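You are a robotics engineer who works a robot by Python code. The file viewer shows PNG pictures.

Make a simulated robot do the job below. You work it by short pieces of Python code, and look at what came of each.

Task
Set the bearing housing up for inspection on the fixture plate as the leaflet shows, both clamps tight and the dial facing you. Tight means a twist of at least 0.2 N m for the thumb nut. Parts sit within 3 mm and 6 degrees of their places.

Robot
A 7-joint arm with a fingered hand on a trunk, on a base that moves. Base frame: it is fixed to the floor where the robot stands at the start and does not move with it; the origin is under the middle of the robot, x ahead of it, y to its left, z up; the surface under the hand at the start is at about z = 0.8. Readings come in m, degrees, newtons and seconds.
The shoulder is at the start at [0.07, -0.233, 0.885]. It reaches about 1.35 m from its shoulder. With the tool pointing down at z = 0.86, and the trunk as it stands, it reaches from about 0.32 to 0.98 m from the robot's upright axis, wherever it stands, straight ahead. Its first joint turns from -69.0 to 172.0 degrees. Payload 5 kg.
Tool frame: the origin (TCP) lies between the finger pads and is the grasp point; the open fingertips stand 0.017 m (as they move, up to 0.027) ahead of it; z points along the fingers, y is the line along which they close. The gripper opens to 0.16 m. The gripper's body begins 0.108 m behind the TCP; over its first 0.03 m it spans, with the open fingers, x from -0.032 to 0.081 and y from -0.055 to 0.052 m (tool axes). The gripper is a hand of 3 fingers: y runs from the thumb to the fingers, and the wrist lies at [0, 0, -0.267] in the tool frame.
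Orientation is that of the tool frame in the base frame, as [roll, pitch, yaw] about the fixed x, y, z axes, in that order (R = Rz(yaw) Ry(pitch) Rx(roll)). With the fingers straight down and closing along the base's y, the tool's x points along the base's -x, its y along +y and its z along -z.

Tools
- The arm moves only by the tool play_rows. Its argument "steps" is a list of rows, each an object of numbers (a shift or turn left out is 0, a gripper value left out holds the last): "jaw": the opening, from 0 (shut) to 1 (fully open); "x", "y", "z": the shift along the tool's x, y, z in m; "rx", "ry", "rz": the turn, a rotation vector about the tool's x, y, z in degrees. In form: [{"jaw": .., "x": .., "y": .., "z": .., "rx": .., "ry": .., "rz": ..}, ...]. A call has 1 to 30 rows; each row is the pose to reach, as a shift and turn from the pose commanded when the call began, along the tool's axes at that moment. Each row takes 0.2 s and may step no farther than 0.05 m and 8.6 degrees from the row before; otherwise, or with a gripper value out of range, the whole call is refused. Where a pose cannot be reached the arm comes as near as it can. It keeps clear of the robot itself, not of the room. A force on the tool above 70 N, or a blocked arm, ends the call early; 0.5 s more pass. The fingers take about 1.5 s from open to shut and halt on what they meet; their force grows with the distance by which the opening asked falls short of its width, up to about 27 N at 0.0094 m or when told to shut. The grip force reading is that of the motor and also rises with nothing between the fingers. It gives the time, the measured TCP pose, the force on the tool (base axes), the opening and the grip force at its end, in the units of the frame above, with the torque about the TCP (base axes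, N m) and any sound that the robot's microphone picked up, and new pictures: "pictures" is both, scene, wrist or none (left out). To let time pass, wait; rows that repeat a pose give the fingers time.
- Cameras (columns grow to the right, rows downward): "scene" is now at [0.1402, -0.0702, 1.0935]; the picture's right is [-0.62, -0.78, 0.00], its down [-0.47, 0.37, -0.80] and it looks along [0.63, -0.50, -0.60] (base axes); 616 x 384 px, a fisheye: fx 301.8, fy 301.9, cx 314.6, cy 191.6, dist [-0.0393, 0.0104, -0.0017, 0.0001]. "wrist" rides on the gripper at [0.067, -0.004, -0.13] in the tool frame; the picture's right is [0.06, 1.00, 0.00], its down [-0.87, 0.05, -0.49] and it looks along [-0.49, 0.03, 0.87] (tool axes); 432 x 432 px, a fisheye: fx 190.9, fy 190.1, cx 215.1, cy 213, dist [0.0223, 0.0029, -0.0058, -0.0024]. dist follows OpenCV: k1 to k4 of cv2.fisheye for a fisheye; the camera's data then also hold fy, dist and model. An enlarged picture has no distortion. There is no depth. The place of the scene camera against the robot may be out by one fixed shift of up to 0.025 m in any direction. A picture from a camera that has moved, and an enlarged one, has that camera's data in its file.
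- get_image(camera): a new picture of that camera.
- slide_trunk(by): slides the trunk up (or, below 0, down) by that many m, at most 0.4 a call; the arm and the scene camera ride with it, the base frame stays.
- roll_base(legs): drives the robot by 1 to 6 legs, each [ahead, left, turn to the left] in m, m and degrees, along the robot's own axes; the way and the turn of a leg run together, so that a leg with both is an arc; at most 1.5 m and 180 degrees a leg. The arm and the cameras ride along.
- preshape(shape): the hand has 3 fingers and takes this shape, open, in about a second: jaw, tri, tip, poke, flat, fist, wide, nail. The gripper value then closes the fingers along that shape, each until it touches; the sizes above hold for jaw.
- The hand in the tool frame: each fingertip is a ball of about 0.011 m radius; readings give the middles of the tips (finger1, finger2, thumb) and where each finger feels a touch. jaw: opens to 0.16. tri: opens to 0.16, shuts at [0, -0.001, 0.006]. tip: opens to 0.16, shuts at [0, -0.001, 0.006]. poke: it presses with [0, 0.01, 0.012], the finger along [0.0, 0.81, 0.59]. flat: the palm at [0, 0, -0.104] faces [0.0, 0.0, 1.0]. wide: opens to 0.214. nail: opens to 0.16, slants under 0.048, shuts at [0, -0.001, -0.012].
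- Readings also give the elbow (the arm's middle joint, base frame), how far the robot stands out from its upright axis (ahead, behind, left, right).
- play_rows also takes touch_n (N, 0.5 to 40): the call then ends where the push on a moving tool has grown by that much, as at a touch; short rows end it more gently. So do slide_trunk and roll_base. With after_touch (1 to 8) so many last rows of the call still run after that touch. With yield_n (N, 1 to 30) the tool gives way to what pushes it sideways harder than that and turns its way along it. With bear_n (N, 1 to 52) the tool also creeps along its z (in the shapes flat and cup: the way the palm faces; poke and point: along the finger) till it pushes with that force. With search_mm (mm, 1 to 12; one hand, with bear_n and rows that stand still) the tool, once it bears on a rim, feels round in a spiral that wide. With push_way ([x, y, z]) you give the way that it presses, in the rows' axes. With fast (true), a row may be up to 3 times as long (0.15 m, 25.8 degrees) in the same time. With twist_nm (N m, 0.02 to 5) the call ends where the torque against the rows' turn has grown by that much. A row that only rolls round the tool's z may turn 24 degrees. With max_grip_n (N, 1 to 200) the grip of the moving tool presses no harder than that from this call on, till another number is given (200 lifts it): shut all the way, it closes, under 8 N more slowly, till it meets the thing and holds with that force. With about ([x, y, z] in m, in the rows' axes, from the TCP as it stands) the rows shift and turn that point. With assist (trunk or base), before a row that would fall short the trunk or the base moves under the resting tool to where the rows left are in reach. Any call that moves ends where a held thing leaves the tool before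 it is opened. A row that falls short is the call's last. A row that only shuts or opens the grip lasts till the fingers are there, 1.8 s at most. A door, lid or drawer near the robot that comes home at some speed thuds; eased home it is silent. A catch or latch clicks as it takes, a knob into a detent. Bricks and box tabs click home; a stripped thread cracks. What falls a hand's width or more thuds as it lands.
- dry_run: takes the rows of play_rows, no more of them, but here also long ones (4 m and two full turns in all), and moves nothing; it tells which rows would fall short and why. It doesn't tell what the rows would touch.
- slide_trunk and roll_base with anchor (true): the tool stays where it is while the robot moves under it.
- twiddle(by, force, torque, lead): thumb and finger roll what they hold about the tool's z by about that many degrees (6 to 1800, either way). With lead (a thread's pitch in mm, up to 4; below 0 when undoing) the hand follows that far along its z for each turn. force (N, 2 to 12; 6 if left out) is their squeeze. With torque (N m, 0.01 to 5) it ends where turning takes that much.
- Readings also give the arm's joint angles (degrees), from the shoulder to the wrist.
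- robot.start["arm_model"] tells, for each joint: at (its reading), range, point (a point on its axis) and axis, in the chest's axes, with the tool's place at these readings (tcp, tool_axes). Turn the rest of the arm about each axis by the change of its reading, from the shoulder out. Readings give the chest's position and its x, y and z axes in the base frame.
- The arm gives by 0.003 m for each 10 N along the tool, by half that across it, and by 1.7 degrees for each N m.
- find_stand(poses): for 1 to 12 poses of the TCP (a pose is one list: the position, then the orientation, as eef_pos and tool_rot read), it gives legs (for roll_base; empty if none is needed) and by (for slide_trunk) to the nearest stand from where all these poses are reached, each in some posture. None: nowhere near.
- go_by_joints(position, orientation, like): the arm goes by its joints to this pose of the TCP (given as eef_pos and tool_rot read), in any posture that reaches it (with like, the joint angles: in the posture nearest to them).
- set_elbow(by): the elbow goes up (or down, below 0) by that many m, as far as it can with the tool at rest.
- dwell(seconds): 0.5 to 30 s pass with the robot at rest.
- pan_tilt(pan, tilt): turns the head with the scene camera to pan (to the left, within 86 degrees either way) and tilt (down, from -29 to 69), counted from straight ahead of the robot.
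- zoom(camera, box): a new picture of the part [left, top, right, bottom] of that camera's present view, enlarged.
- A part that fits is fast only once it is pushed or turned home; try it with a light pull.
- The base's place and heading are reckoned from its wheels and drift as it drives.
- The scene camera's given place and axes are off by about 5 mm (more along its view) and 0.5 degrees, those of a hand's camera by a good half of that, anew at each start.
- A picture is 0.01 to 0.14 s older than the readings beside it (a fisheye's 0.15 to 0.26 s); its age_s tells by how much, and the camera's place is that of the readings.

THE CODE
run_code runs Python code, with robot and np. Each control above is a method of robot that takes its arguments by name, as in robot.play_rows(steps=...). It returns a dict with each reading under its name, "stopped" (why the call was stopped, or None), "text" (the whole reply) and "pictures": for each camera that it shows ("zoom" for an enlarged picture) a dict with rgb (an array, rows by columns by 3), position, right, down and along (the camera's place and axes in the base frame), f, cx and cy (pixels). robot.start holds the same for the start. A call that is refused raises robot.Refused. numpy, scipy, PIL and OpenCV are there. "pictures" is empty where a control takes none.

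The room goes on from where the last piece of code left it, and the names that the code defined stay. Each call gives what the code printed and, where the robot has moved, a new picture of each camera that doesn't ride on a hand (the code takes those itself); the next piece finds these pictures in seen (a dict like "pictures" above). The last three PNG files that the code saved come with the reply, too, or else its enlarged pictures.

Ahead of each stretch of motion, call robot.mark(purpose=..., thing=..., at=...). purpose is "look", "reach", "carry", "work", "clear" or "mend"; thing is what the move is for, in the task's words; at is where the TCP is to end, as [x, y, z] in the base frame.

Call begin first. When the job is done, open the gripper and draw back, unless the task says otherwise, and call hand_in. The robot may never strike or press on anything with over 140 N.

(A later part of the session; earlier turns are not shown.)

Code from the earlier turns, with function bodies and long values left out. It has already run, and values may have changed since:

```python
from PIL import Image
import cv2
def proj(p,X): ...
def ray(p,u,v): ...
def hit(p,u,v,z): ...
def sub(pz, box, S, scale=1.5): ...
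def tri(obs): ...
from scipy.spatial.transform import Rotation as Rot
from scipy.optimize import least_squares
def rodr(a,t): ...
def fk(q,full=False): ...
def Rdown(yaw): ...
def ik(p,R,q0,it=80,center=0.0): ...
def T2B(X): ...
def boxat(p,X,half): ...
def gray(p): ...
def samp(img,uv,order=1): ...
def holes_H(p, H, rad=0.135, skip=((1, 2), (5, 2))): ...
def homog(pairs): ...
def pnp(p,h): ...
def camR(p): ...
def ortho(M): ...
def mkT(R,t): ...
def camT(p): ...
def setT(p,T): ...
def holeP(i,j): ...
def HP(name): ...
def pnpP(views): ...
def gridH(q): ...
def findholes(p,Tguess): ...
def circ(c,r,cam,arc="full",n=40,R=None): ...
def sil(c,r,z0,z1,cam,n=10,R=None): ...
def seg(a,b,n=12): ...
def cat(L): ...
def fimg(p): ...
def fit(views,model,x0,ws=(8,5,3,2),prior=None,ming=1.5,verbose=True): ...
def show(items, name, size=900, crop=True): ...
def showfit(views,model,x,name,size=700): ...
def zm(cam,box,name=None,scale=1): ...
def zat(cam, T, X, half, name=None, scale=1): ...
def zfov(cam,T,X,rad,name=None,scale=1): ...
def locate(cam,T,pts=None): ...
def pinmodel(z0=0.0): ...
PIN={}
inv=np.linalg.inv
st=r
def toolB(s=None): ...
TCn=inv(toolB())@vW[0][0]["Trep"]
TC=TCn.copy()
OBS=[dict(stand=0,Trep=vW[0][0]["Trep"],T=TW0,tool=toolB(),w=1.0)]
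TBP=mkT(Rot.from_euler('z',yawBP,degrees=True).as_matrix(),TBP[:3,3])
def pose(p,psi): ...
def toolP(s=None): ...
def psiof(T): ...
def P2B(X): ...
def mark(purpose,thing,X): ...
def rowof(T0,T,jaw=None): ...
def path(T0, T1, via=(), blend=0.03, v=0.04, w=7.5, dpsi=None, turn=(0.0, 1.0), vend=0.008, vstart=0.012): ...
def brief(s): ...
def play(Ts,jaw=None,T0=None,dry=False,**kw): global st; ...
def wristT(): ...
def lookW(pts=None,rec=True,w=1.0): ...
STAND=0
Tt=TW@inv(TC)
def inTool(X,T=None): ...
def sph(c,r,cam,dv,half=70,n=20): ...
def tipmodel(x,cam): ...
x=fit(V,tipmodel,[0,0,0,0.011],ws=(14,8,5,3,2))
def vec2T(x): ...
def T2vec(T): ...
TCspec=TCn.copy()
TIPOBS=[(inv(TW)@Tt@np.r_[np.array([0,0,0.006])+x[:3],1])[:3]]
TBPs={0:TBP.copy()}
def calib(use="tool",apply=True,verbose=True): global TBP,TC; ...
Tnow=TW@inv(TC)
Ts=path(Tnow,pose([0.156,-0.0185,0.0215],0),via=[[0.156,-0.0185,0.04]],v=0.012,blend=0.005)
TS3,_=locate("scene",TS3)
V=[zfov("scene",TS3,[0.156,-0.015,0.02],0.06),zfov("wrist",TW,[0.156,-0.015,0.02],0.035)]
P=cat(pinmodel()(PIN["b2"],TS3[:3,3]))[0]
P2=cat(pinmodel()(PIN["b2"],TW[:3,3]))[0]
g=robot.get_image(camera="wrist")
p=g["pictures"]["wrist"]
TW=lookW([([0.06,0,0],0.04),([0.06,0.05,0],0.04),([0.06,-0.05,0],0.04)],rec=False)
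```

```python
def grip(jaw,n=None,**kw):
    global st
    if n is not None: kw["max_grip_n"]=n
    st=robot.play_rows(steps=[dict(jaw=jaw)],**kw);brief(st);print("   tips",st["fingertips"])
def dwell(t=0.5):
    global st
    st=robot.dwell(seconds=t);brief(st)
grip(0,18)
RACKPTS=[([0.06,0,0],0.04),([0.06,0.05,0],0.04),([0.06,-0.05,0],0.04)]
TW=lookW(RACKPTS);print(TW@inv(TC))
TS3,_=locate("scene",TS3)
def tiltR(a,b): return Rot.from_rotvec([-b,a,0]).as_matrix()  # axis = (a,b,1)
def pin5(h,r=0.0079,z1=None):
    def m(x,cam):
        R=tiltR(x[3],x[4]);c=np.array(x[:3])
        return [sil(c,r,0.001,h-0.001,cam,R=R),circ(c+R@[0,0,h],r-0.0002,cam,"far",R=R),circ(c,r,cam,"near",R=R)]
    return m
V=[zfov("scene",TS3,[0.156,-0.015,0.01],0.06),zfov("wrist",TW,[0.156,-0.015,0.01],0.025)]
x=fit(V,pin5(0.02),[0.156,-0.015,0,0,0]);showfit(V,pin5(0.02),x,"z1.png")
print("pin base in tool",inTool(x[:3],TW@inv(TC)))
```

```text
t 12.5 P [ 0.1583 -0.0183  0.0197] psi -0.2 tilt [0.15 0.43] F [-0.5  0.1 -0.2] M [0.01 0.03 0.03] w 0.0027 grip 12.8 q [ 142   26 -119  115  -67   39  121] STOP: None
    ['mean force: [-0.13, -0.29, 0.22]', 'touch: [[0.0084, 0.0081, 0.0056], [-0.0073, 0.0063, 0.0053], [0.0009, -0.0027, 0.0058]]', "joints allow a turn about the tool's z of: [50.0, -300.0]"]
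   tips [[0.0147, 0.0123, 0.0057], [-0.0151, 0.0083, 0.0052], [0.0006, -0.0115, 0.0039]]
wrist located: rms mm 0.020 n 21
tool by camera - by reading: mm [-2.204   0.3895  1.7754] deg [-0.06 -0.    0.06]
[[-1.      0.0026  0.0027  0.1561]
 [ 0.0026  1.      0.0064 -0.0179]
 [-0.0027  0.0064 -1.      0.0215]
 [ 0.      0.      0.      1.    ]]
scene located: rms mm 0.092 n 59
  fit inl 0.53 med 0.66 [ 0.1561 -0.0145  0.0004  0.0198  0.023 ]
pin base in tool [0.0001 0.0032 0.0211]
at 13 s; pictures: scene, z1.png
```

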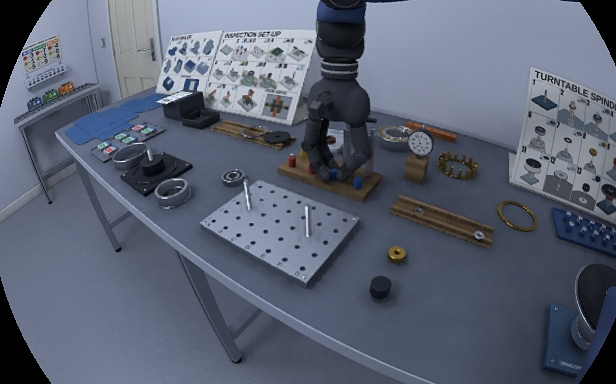

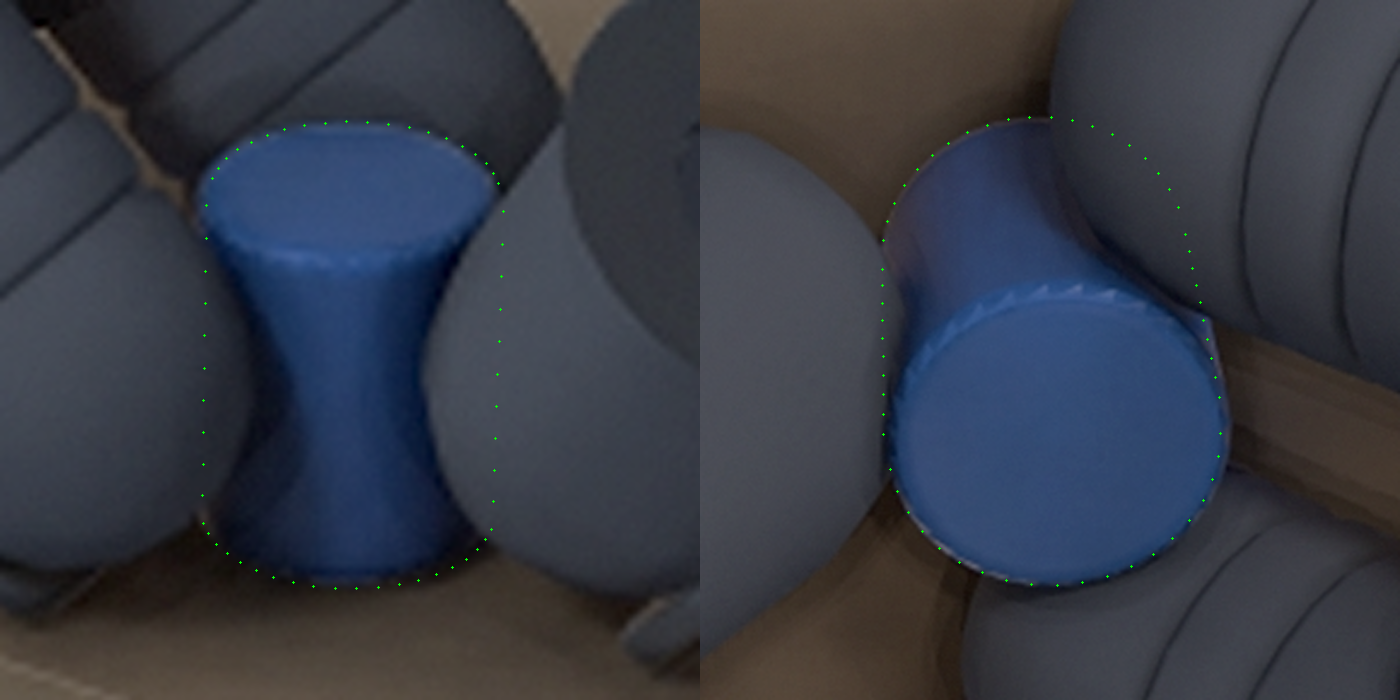

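```python
Tnow=TW@inv(TC)
def tool_for(pt_tool,target,psi):
    R=Rdown(psi);return mkT(R,np.array(target)-R@np.array(pt_tool))
Tg=tool_for([0.0003,0.003,0.0211],HP("C4")+[0,0,0.018],-20)
mark("carry","blue pin to hole C4",tool_for([0.0003,0.003,0.0211],HP("C4"),-20)[:3,3])
p0=Tnow[:3,3]
Ts=path(Tnow,Tg,via=[p0+[0,0,0.05],Tg[:3,3]+[0,0,0.03]],blend=0.025,v=0.03,turn=(0.25,0.85),vstart=0.004)
play(Ts,T0=Tnow);dwell()
PLPTS=[([0,0,0],0.07),([-0.03,0.05,0],0.05),([-0.03,-0.04,0],0.05)]
TW=lookW(PLPTS);print(TW@inv(TC),Tg)
TS3,_=locate("scene",TS3)
Tt=TW@inv(TC);c=(Tt@[0.0003,0.003,0.0211,1])[:3]
V=[zfov("scene",TS3,c,0.06),zfov("wrist",TW,c,0.03)]
showfit(V,pin5(0.02),np.r_[c,0,0],"z1.png")
show([(V[0],None),(V[1],None)],"z2.png",800)
```

```text
t 14.7 P [0.0293 0.0268 0.0372] psi -19.9 tilt [ 0.18 -0.01] F [ 0.  -0.9 -0.4] M [ 0.02  0.02 -0.01] w 0.0 grip 18.4 q [ 140   20 -108  118  -67   41  156] STOP: None
    ['touch: [[0.0086, 0.0098, 0.0], [-0.0074, 0.0094, -0.0006], [-0.0012, 0.0014, 0.0017]]', "joints allow a turn about the tool's z of: [20.0, -340.0]"]
t 15.2 P [0.0292 0.0269 0.0374] psi -19.9 tilt [ 0.18 -0.01] F [-0.2  0.3  1.1] M [ 0.   -0.   -0.01] w 0.0 grip 18.1 q [ 140   20 -108  118  -67   41  156] STOP: None
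    ['mean force: [-0.3, 0.04, -0.1]', 'touch: [[0.0077, 0.0097, 0.0002], [-0.0077, 0.009, -0.0011], [-0.001, 0.0022, 0.0022]]']
wrist located: rms mm 0.016 n 30
tool by camera - by reading: mm [-0.3804  0.385   1.8709] deg [-0.14  0.11 -0.03]
[[-0.9401  0.341   0.0013  0.0288]
 [ 0.341   0.9401 -0.0027  0.0272]
 [-0.0021 -0.0021 -1.      0.0393]
 [ 0.      0.      0.      1.    ]] [[-0.9397  0.342   0.      0.0293]
 [ 0.342   0.9397  0.      0.0271]
 [ 0.      0.     -1.      0.0391]
 [ 0.      0.      0.      1.    ]]
scene located: rms mm 0.093 n 55
at 15 s; pictures: scene, z1.png, z2.png
```

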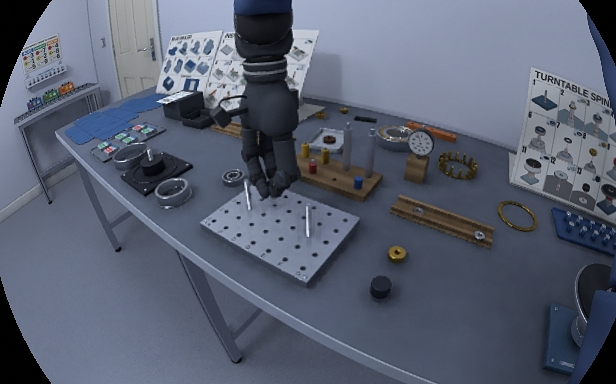

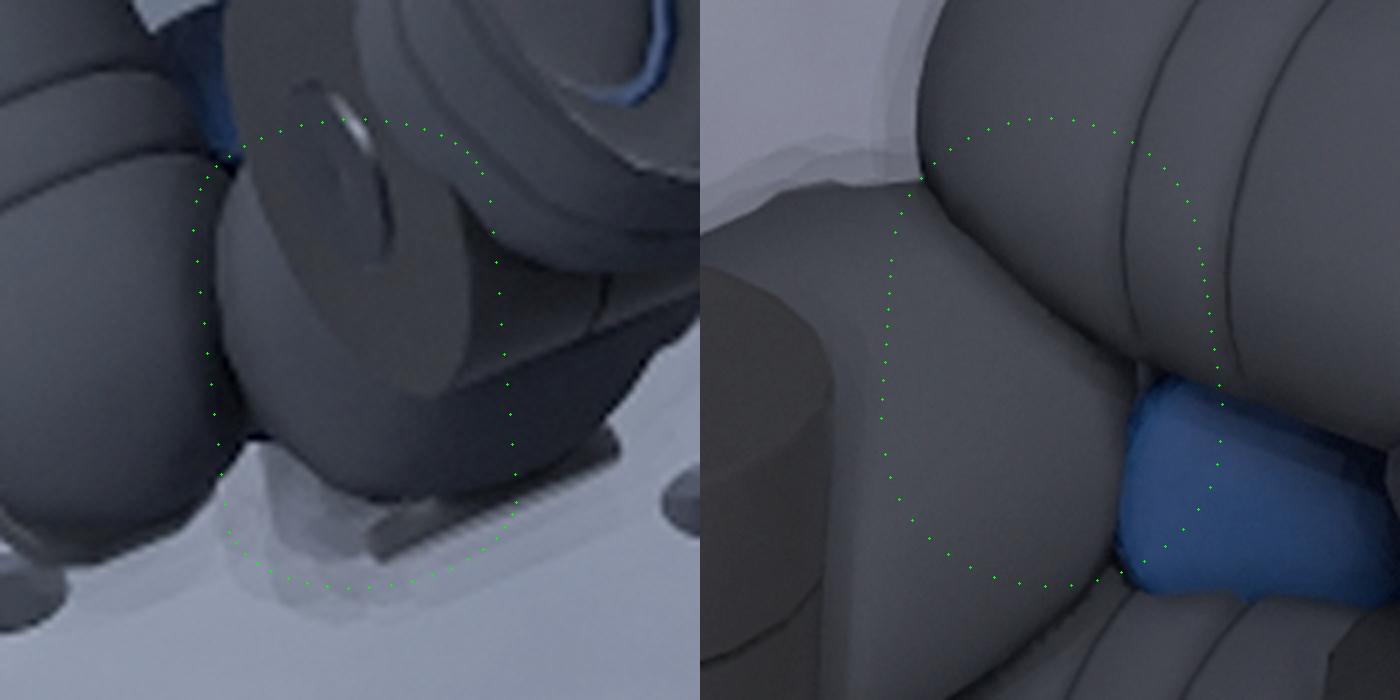

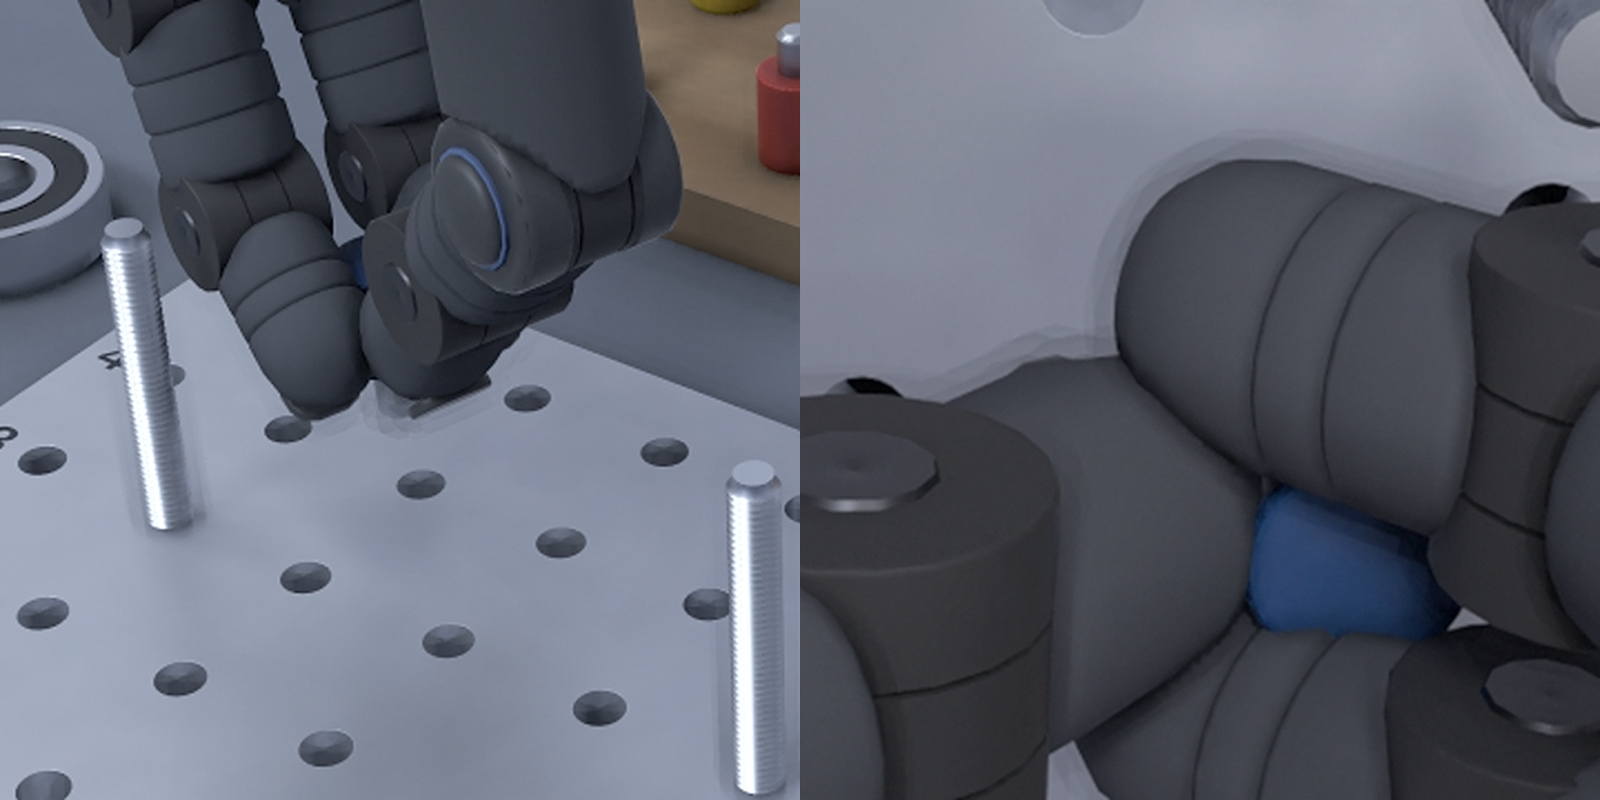

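```python
print(st["fingertips"],st["finger_force"])
def bright(p,name,size=1000,g=0.6):
    img=(255*(p["rgb"]/255.)**g).astype(np.uint8);Image.fromarray(img).resize((size,size),Image.LANCZOS).save(name)
c=(Tt@[0.0,0.012,0.0,1])[:3]
a=zfov("scene",TS3,c,0.035);b=zfov("wrist",TW,c,0.028)
bright(a,"z1.png");bright(b,"z2.png");print(Tt,TS3[:3,3],inTool(TS3[:3,3]))
```

```text
[[0.0149, 0.0053, 0.004], [-0.0148, 0.004, 0.0033], [-0.0004, -0.005, 0.0021]] 18.1
[[-0.9401  0.341   0.0013  0.0288]
 [ 0.341   0.9401 -0.0027  0.0272]
 [-0.0021 -0.0021 -1.      0.0393]
 [ 0.      0.      0.      1.    ]] [-0.2753 -0.2498  0.3108] [ 0.1908 -0.3647 -0.2712]
at 15 s; pictures: z1.png, z2.png
```

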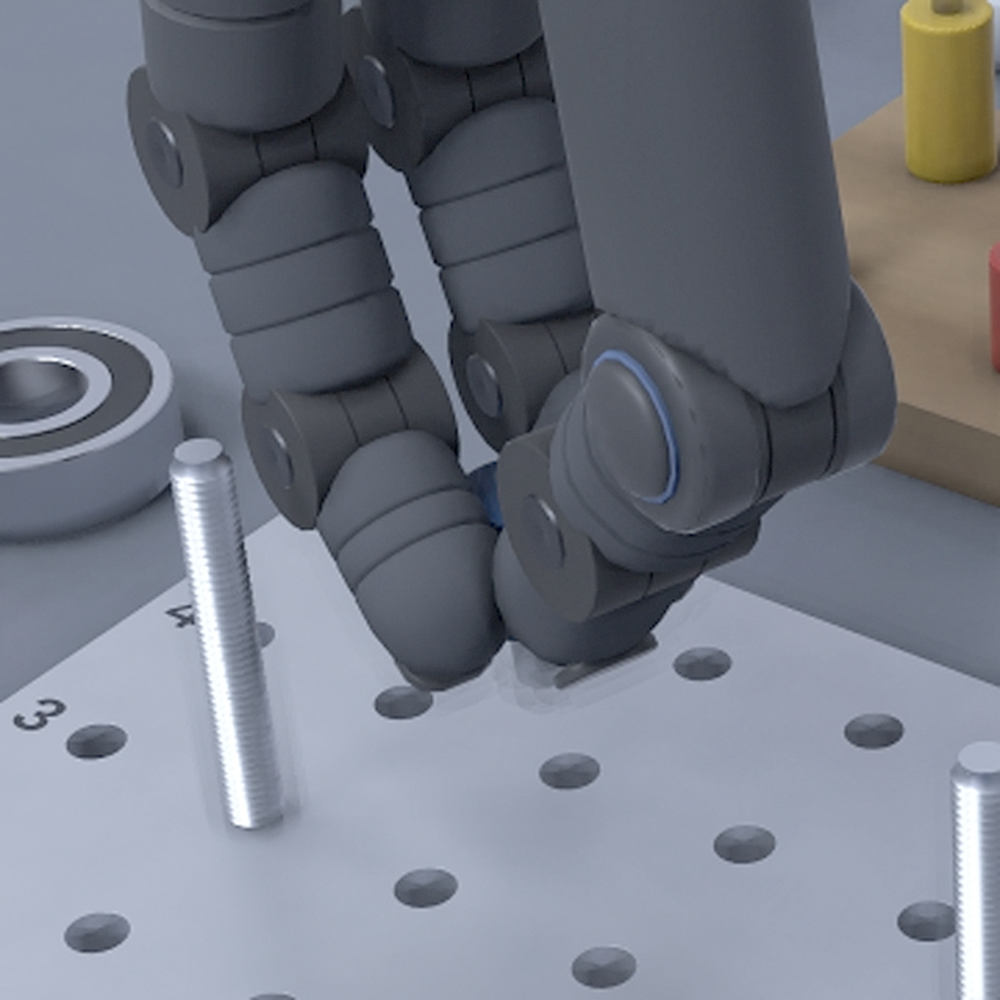

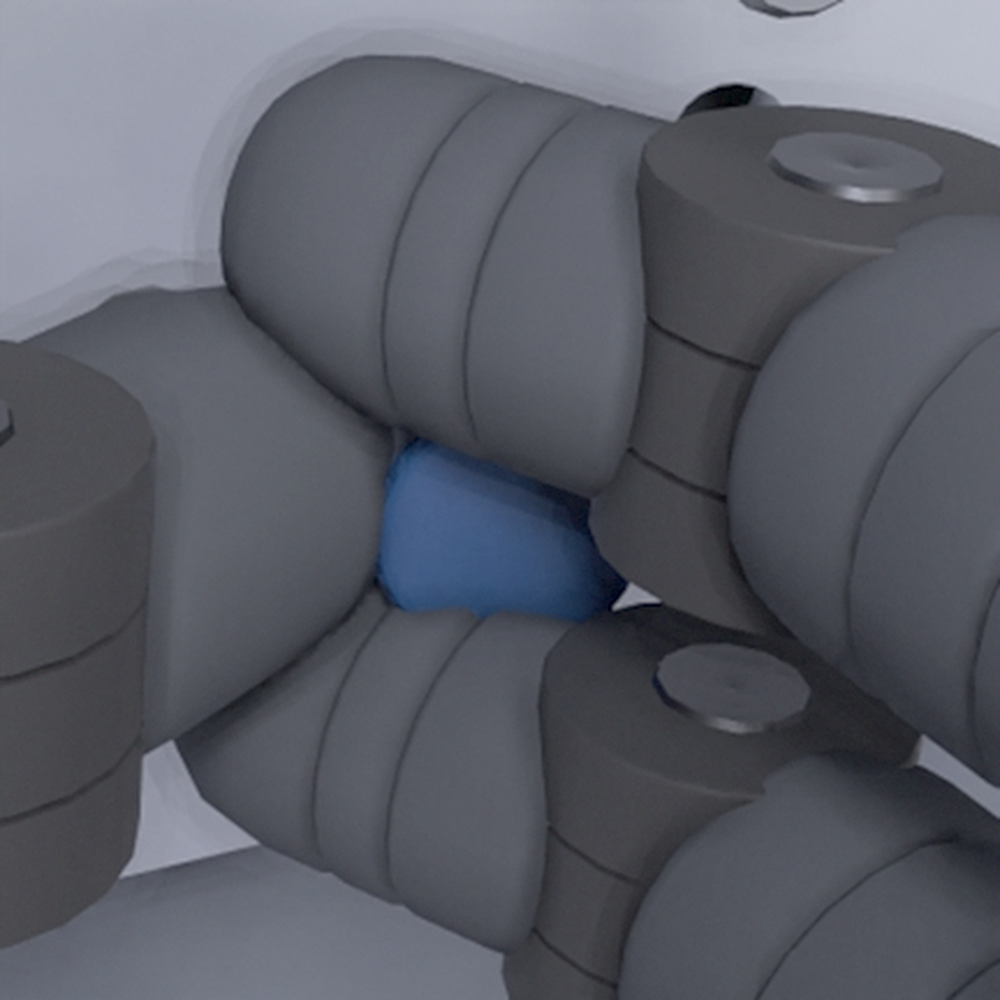

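```python
aT=setT(a,inv(Tt)@TS3);bT=setT(b,inv(Tt)@TW)
k=1000/432
for nm,(u,v) in dict(left=(383,540),ul=(415,440),ll=(395,605),right=(625,590),r2=(610,610)).items():
    print(nm,[hit(bT,u/k,v/k,z).round(4) for z in (-0.008,0,0.008)])
k2=1000/616
for nm,(u,v) in dict(s1=(468,472),s2=(497,462),s3=(495,527)).items():
    d=ray(aT,u/k2,v/k2);o=aT["position"];print(nm,[(o+d*(x0-o[0])/d[0]).round(4) for x0 in (0.006,0.003,0,-0.004)])
b2=zfov("wrist",TW,(Tt@[0,0.012,-0.004,1])[:3],0.012);bright(b2,"z1.png",1000,0.45)
a2=zfov("scene",TS3,(Tt@[0,0.012,-0.004,1])[:3],0.02);bright(a2,"z2.png",1000,0.5)
```

```text
left [array([ 0.0019,  0.0058, -0.008 ]), array([-0.0023,  0.0064,  0.    ]), array([-0.0065,  0.0071,  0.008 ])]
ul [array([ 0.008,  0.007, -0.008]), array([0.0042, 0.0077, 0.    ]), array([0.0004, 0.0085, 0.008 ])]
ll [array([-0.0022,  0.0068, -0.008 ]), array([-0.0066,  0.0075,  0.    ]), array([-0.0111,  0.0082,  0.008 ])]
right [array([-0.0004,  0.0194, -0.008 ]), array([-0.0048,  0.021 ,  0.    ]), array([-0.0091,  0.0226,  0.008 ])]
r2 [array([-0.0018,  0.0188, -0.008 ]), array([-0.0062,  0.0203,  0.    ]), array([-0.0106,  0.0218,  0.008 ])]
s1 [array([ 0.006 ,  0.0108, -0.008 ]), array([ 0.003 ,  0.0169, -0.0037]), array([0.    , 0.023 , 0.0005]), array([-0.004 ,  0.0311,  0.0062])]
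s2 [array([ 0.006 ,  0.0022, -0.0139]), array([ 0.003 ,  0.0082, -0.0097]), array([ 0.    ,  0.0141, -0.0055]), array([-0.004 ,  0.0221,  0.    ])]
s3 [array([ 0.006 ,  0.0049, -0.0025]), array([0.003 , 0.0109, 0.0019]), array([0.    , 0.0169, 0.0062]), array([-0.004 ,  0.0249,  0.012 ])]
at 15 s; pictures: z1.png, z2.png
```

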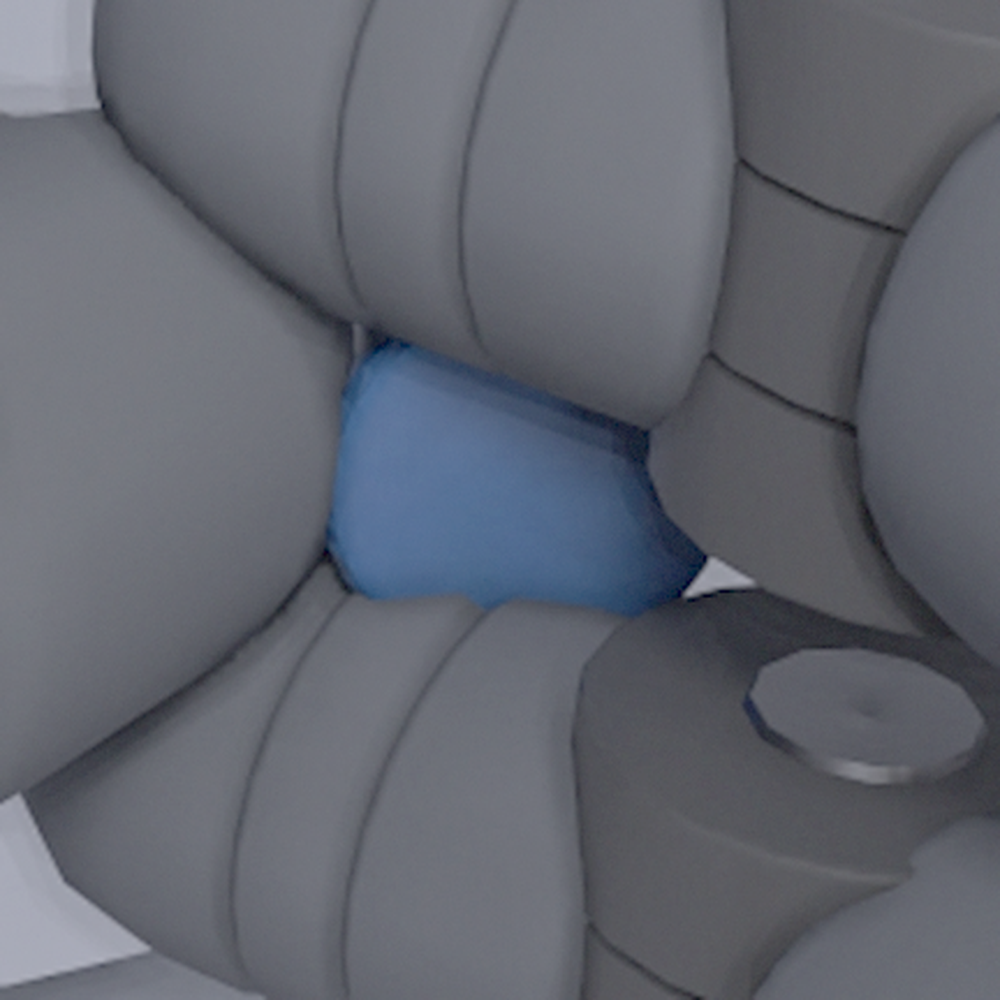

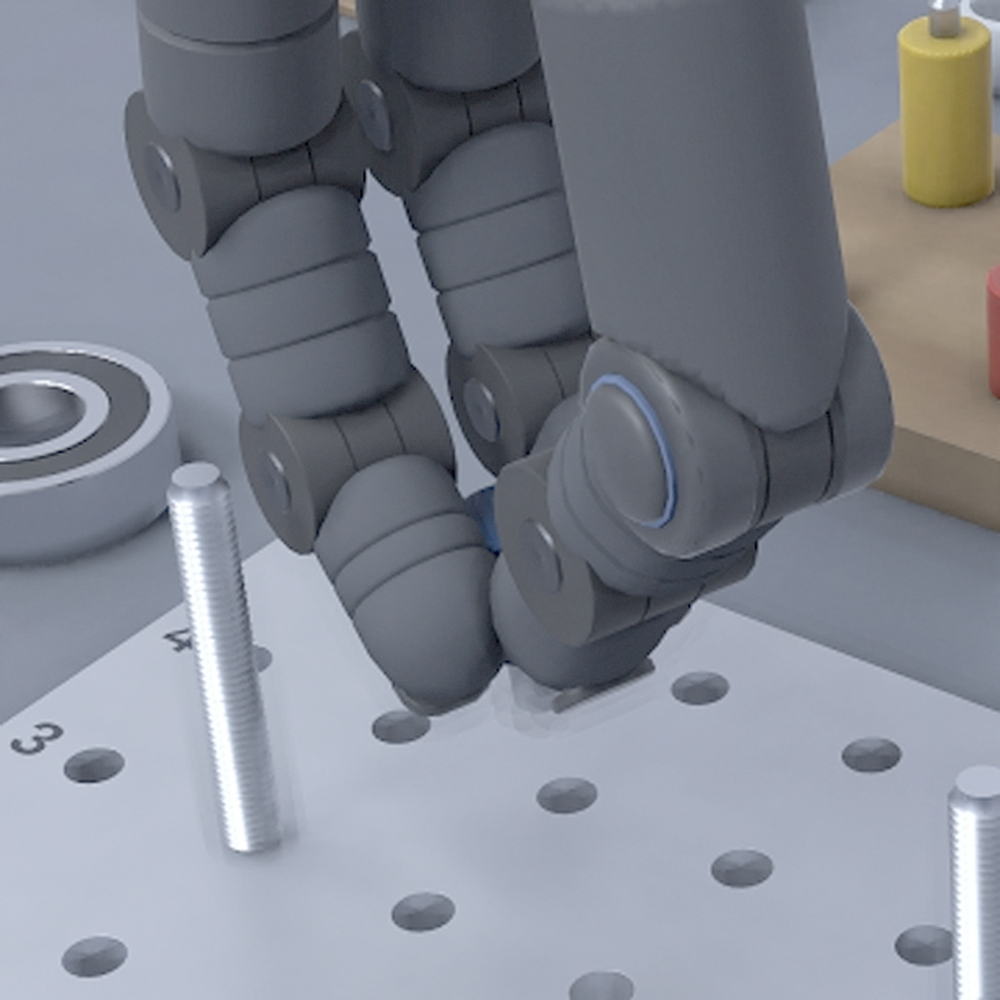

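```python
def crop(p,X,rad,name,size=900,lo=None,hi=None,P=None):
    c=proj(p,X)[0];d=np.linalg.norm(np.array(X)-p["position"]);L=int(2*rad/d*p["f"]/max(((np.array(X)-p["position"])@p["along"]/d),0.3))
    x0=int(c[0]-L/2);y0=int(c[1]-L/2);sc=size/L
    M=np.array([[sc,0,(0.5-x0)*sc-0.5],[0,sc,(0.5-y0)*sc-0.5]]);im=cv2.warpAffine(p["rgb"].astype(np.float32),M,(size,size),flags=cv2.INTER_CUBIC)
    lo=np.percentile(im,1) if lo is None else lo;hi=np.percentile(im,99.5) if hi is None else hi
    im=(np.clip((im-lo)/(hi-lo),0,1)**0.8*255).astype(np.uint8)
    if P is not None:
        for u,v in proj(p,P): cv2.circle(im,(int(round(u*sc+M[0,2])),int(round(v*sc+M[1,2]))),1,(0,255,0),-1)
    if name: Image.fromarray(im).save(name)
    q=dict(p);q.pop("fl",None);q.pop("gray",None);q["rgb"]=im;q["f"]=p["f"]*sc;q["cx"]=p["cx"]*sc+M[0,2];q["cy"]=p["cy"]*sc+M[1,2];return q
a2T=setT(a2,inv(Tt)@TS3);b2T=setT(b2,inv(Tt)@TW)
ca=crop(a2T,[0,0.008,0.012],0.02,"z1.png",lo=60,hi=175)
k=1000/432
ptsW=[(385,345),(360,370),(343,410),(332,520),(332,550),(352,592),(705,562),(685,595),(650,612)]
ptsS=[(466,499),(480,492),(495,487)]
def resid(x):
    R=tiltR(x[3],x[4]);c=np.array(x[:3]);n=R[:,2];r=[]
    for p,kk,pts in ((b2T,k,ptsW),(a2T,k2,ptsS)):
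        for u,v in pts:
            d=ray(p,u/kk,v/kk);t=((c-p["position"])@n)/(d@n);r.append((np.linalg.norm(p["position"]+t*d-c)-0.0079)*1000)
    return np.r_[r,x[3],x[4]]
s=least_squares(resid,[0,0.012,-0.005,0,0]);print(s.x,s.fun.round(2))
```

```text
[-0.0009  0.0136 -0.0007 -0.082  -0.0412] [ 0.06  0.13 -0.12 -0.24  0.1   0.22  0.07  0.24 -0.25  0.05 -0.03 -0.03 -0.08 -0.04]
at 15 s; pictures: z1.png
```

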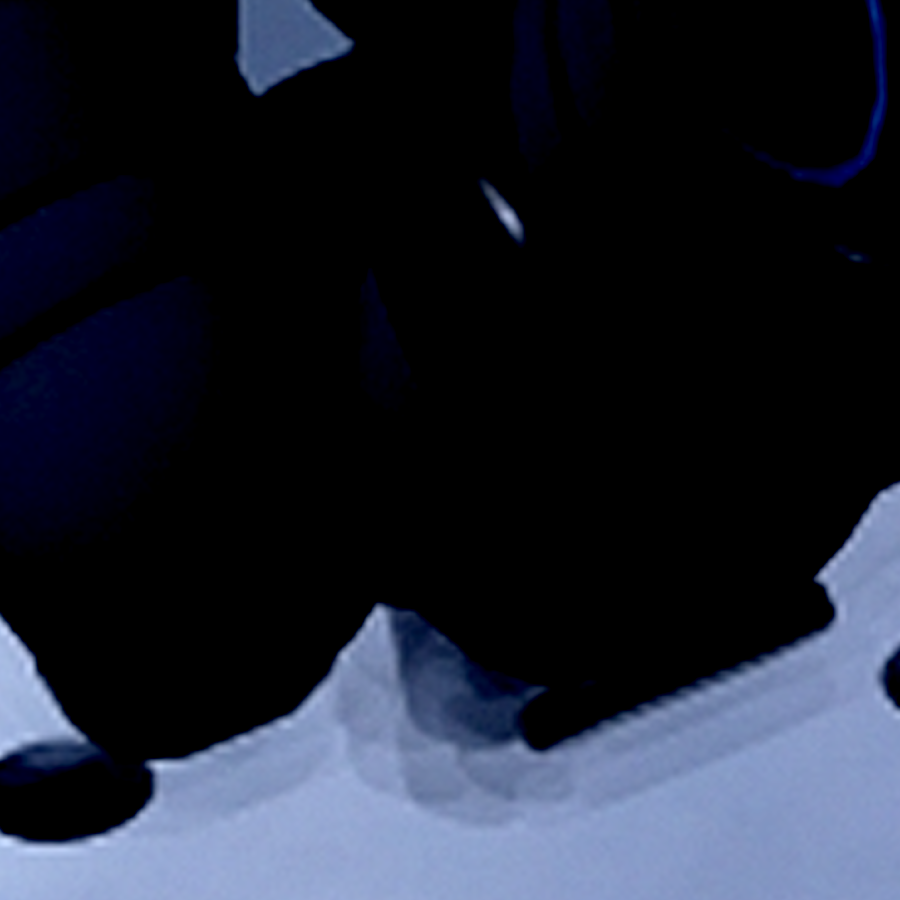

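```python
def studm(x,cam):
    return [sil([0,0.06,0],x[1],0.005,x[0]-0.004,cam),circ([0,0.06,x[0]],x[2],cam,"full")]
a=zfov("scene",TS3,[0,0.06,0.03],0.05);d=ray(ca,0,0)
kk=1000/616;d=ray(a2,197/kk,473/kk);o=a2["position"];t=((np.array([0,0.06])-o[:2])@d[:2])/(d[:2]@d[:2]);print("stud top",o+t*d)
xs=fit([a],studm,[(o+t*d)[2],0.004,0.003],ws=(3,2))
V1=[a2T,b2T]
Tnow=TW@inv(TC)
mark("mend","blue pin that slid in the grip",[0.03,0.03,0.075])
Ts=path(Tnow,pose([0.035,0.02,0.078],45),via=[[0.03,0.026,0.07]],blend=0.02,v=0.015,turn=(0.35,1.0))
play(Ts,T0=Tnow);dwell();print(st["fingertips"])
TW=lookW(PLPTS);TS3,_=locate("scene",TS3);Tt=TW@inv(TC);print(Tt)
c=(Tt@[0,0.012,0.015,1])[:3]
a3=setT(zfov("scene",TS3,c,0.03),inv(Tt)@TS3);b3=setT(zfov("wrist",TW,c,0.025),inv(Tt)@TW)
ca3=crop(a3,[0,0.012,0.012],0.028,"z1.png");cb3=crop(b3,[0,0.012,0.0],0.02,"z2.png")
```

```text
stud top [0.0003 0.0598 0.0582]
  fit inl 0.77 med 0.22 [0.0581 0.0037 0.003 ]
t 17.6 P [0.0377 0.0201 0.0761] psi 45.0 tilt [0.05 0.35] F [-0.3 -0.6 -1.1] M [ 0.02 -0.03  0.02] w 0.0 grip 17.9 q [ 147   19 -113  117  -62   46   89] STOP: None
    ['touch: [[0.0089, 0.0102, 0.0005], [-0.008, 0.0096, -0.0012], -]', "joints allow a turn about the tool's z of: [80.0, -270.0]"]
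t 18.1 P [0.0378 0.0203 0.076 ] psi 44.9 tilt [0.05 0.21] F [-1.1 -0.5 -1. ] M [ 0.02 -0.01  0.01] w 0.0 grip 18.1 q [ 147   19 -113  117  -62   46   89] STOP: None
    ['mean force: [0.05, 0.13, -0.18]', 'touch: [[0.0081, 0.0103, 0.0001], [-0.0083, 0.0091, -0.0012], -]']
[[0.0149, 0.0053, 0.004], [-0.0148, 0.004, 0.0033], [-0.0004, -0.005, 0.0021]]
wrist located: rms mm 0.022 n 36
tool by camera - by reading: mm [-0.9754 -0.617   1.5482] deg [ 0.18 -0.18 -0.01]
scene located: rms mm 0.092 n 59
[[-0.7085 -0.7057  0.0041  0.0369]
 [-0.7057  0.7085  0.0068  0.0197]
 [-0.0077  0.0019 -1.      0.0776]
 [ 0.      0.      0.      1.    ]]
at 18 s; pictures: scene, z1.png, z2.png
```

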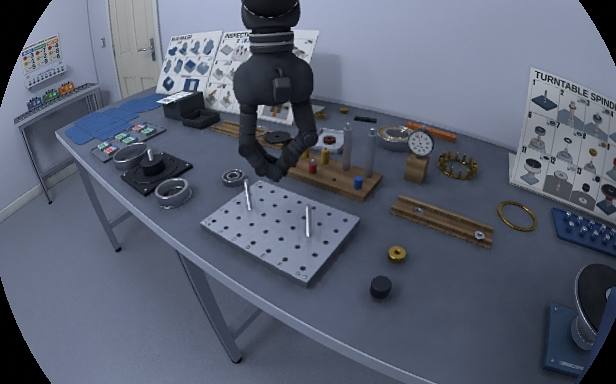

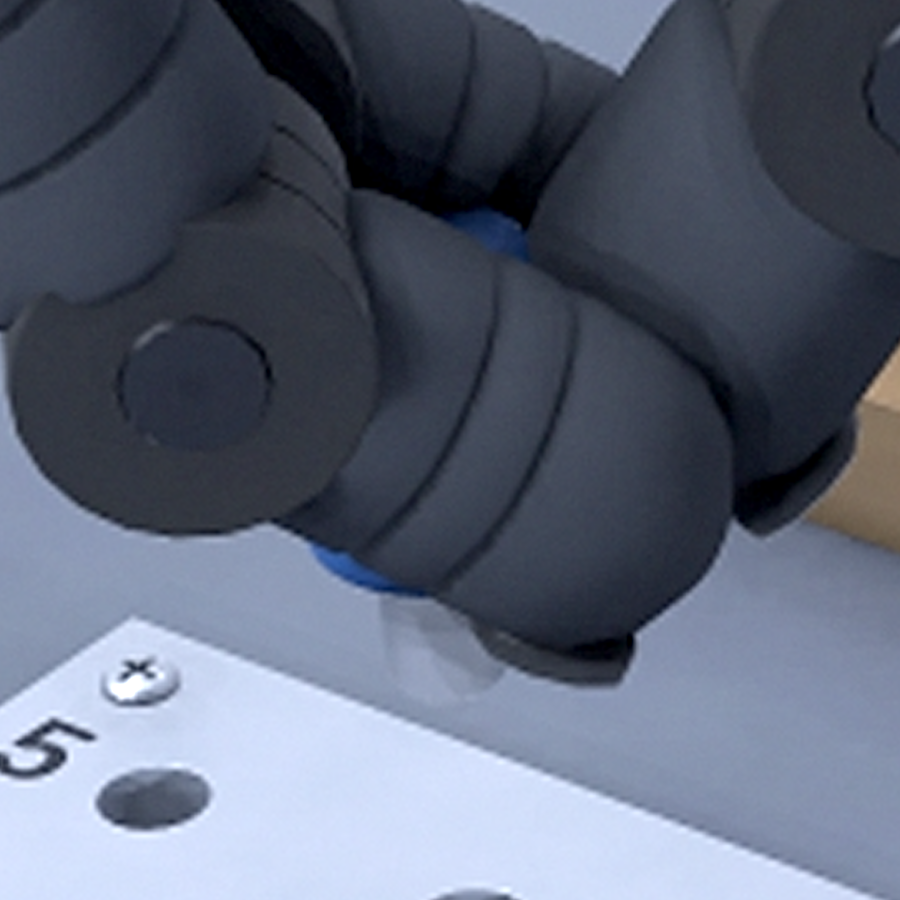

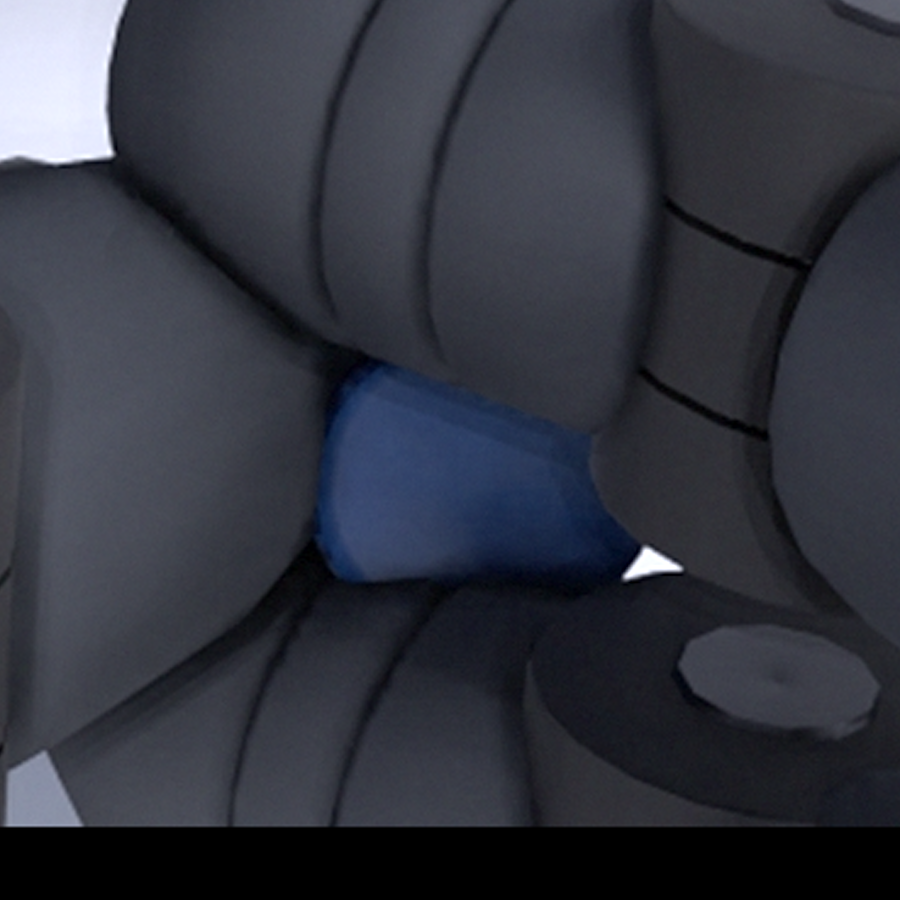

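```python
from scipy.spatial import ConvexHull
AN=np.linspace(0,2*np.pi,72,endpoint=False)
def rev(c,R,prof): return np.vstack([np.array(c)+np.c_[r*np.cos(AN),r*np.sin(AN),np.full(72,z)]@R.T for r,z in prof])
def hulld(p,P,pts):
    uv=proj(p,P);E=ConvexHull(uv).equations;pts=np.array(pts,float)
    sc=np.linalg.norm(P.mean(0)-p["position"])/p["f"]*1000
    return (pts@E[:,:2].T+E[:,2]).max(1)*sc
def hullpts(p,P,n=60):
    uv=proj(p,P);h=ConvexHull(uv).vertices;Q=P[h];out=[]
    for i in range(len(Q)):
        a,b=Q[i],Q[(i+1)%len(Q)];m=max(int(np.linalg.norm(a-b)/0.001),1);out+= [a+(b-a)*t for t in np.arange(m)/m]
    return np.array(out)
def parts(x):
    R=tiltR(x[3],x[4]);L=x[5]
    return rev(x[:3],R,[(0.0076,0),(0.008,0.0004),(0.008,0.0196),(0.0076,0.02)]),rev(x[:3],R,[(0.0039,0.02),(0.0039,0.02+L-0.0012),(0.0028,0.02+L)])
def resid(x):
    B,Pg=parts(x)
    return np.r_[hulld(ca3,B,[(312,543),(325,568),(355,585),(390,593),(428,596),(455,213),(490,210)]),
      hulld(ca3,Pg,[(381,600),(385,650),(440,706),(410,697),(475,698),(503,672)]),
      hulld(ca,Pg,[(390,612),(403,680),(480,748),(440,738)]),
      hulld(cb3,B,[(640,548),(622,578),(316,530),(338,575)]),
      hulld(a2T,B,np.array(ptsS)/k2)]
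s=least_squares(resid,[-0.0009,0.0136,-0.0007,0,0,0.01],x_scale=[1e-3]*3+[0.03,0.03,1e-3],loss='soft_l1',f_scale=0.2);print(s.x,s.fun.round(2))
xp=s.x;B,Pg=parts(xp)
show([(q,np.vstack([hullpts(q,B),hullpts(q,Pg)])) for q in (ca3,cb3)],"z1.png",800,crop=False)
R=tiltR(xp[3],xp[4]);print("tip",xp[:3]+R[:,2]*(0.02+xp[5]),"shoulder",xp[:3]+R[:,2]*0.02)
```

```text
[-0.001   0.0133 -0.0009 -0.0807  0.002   0.0117] [-0.23 -0.12 -0.27 -0.46 -0.48 -0.76  0.01 -0.06  0.    0.12  0.18 -0.   -0.19  0.03  0.08 -0.12 -0.04 -0.04  0.1  -0.31 -0.2  -0.07 -0.2  -0.22]
tip [-0.0035  0.0134  0.0306] shoulder [-0.0026  0.0134  0.019 ]
at 18 s; pictures: z1.png
```

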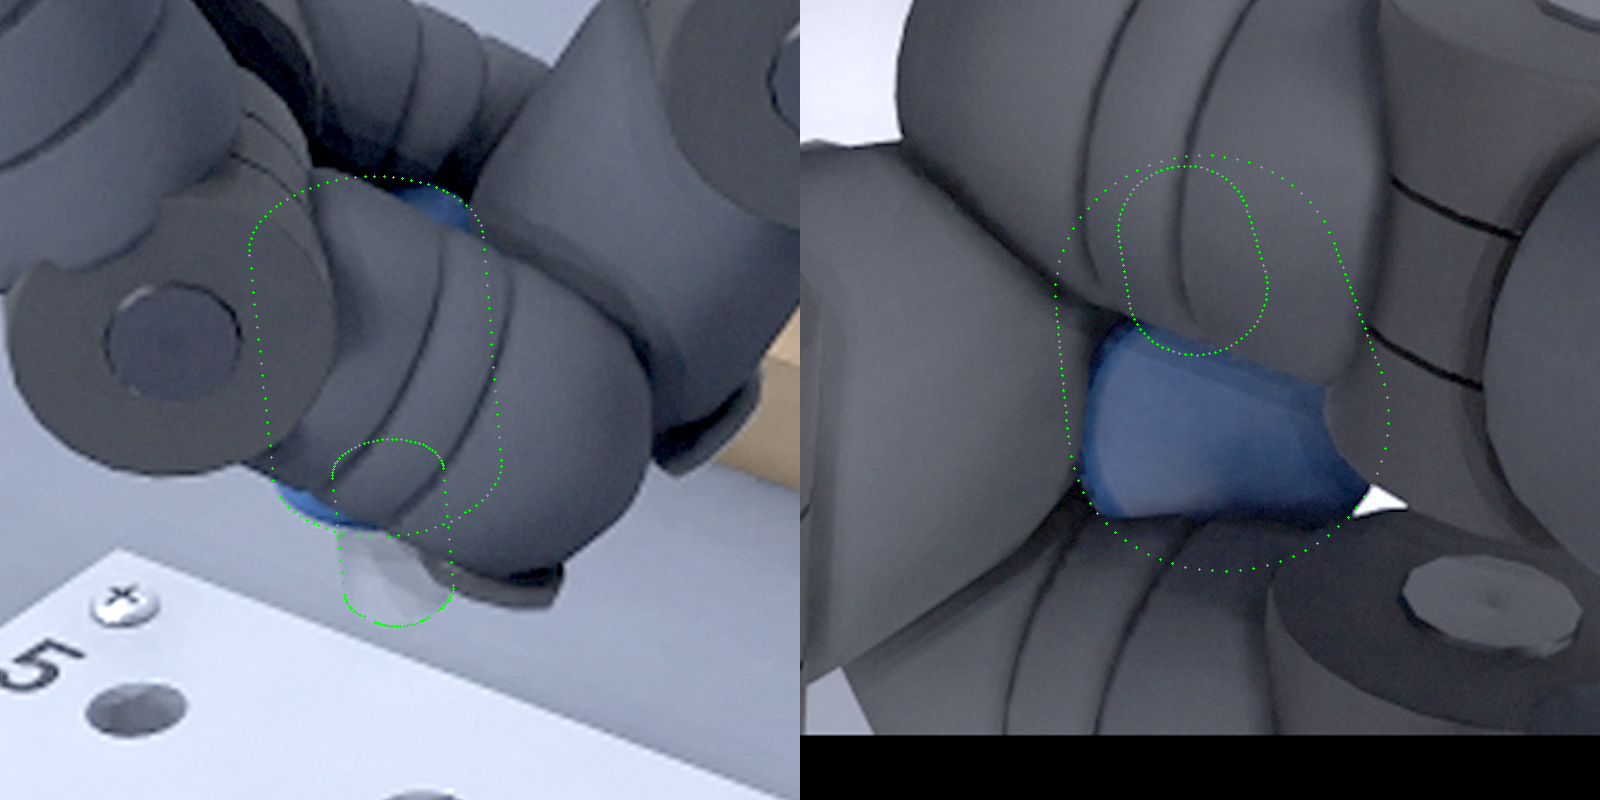

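```python
def place_pose(tip_tool,axis_ab,target,psi):
    R=Rdown(psi)@tiltR(*axis_ab).T
    return mkT(R,np.array(target)-R@np.array(tip_tool))
tip=xp[:3]+R[:,2]*(0.02+xp[5])
Tg=place_pose(tip,xp[3:5],HP("C4")+[0,0,0.006],112)
mark("carry","blue pin to hole C4",Tg[:3,3]-[0,0,0.017])
Tnow=Tt
Ts=path(Tnow,Tg,via=[Tg[:3,3]+[0,0,0.04]],blend=0.015,v=0.015,turn=(0.0,0.3))
play(Ts,T0=Tnow);dwell();print(st["fingertips"])
TW=lookW([([0,0,0],0.07),([0.02,-0.04,0],0.05),([-0.03,0.0,0],0.05)]);TS3,_=locate("scene",TS3);Tt=TW@inv(TC);print(Tt,Tg)
c=(Tt@[0,0.012,0.015,1])[:3]
a4=setT(zfov("scene",TS3,c,0.03),inv(Tt)@TS3);b4=setT(zfov("wrist",TW,c,0.03),inv(Tt)@TW)
ca4=crop(a4,[0,0.012,0.017],0.028,"z1.png",P=np.vstack([hullpts(a4,B),hullpts(a4,Pg)]));ca4=crop(a4,[0,0.012,0.017],0.028,"z3.png");cb4=crop(b4,[0,0.012,0.0],0.02,"z2.png",P=hullpts(b4,B))
```

```text
t 21.1 P [0.0431 0.0352 0.0355] psi 112.1 tilt [ 1.37 -4.39] F [-1.   0.2 -0.4] M [-0.04 -0.   -0.02] w 0.0 grip 17.9 q [ 148   13 -120  115  -57   47   23] STOP: None
    ['touch: [[0.0085, 0.0099, -0.0003], [-0.0074, 0.0083, -0.0009], -]', "joints allow a turn about the tool's z of: [150.0, -200.0]"]
t 21.6 P [0.043  0.0351 0.0357] psi 112.1 tilt [ 1.33 -4.29] F [-0.1  0.1 -0.3] M [0.03 0.01 0.  ] w 0.0 grip 17.7 q [ 148   13 -120  115  -57   47   23] STOP: None
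    ['mean force: [-0.36, 0.09, -0.06]', 'touch: [[0.0075, 0.0096, -0.0005], [-0.0084, 0.0093, -0.0014], -]']
[[0.0148, 0.0048, 0.0039], [-0.0148, 0.004, 0.0033], [-0.0004, -0.005, 0.0021]]
wrist located: rms mm 0.021 n 27
tool by camera - by reading: mm [ 0.252  -0.1612  1.6965] deg [ 0.19 -0.08 -0.02]
scene located: rms mm 0.092 n 54
[[ 0.3744 -0.9269  0.0247  0.0433]
 [-0.9242 -0.3752 -0.0716  0.0349]
 [ 0.0757  0.004  -0.9971  0.0374]
 [ 0.      0.      0.      1.    ]] [[ 0.3733 -0.9272  0.0321  0.0428]
 [-0.9242 -0.3747 -0.074   0.034 ]
 [ 0.0807 -0.002  -0.9967  0.0369]
 [ 0.      0.      0.      1.    ]]
at 22 s; pictures: scene, z1.png, z3.png, z2.png
```

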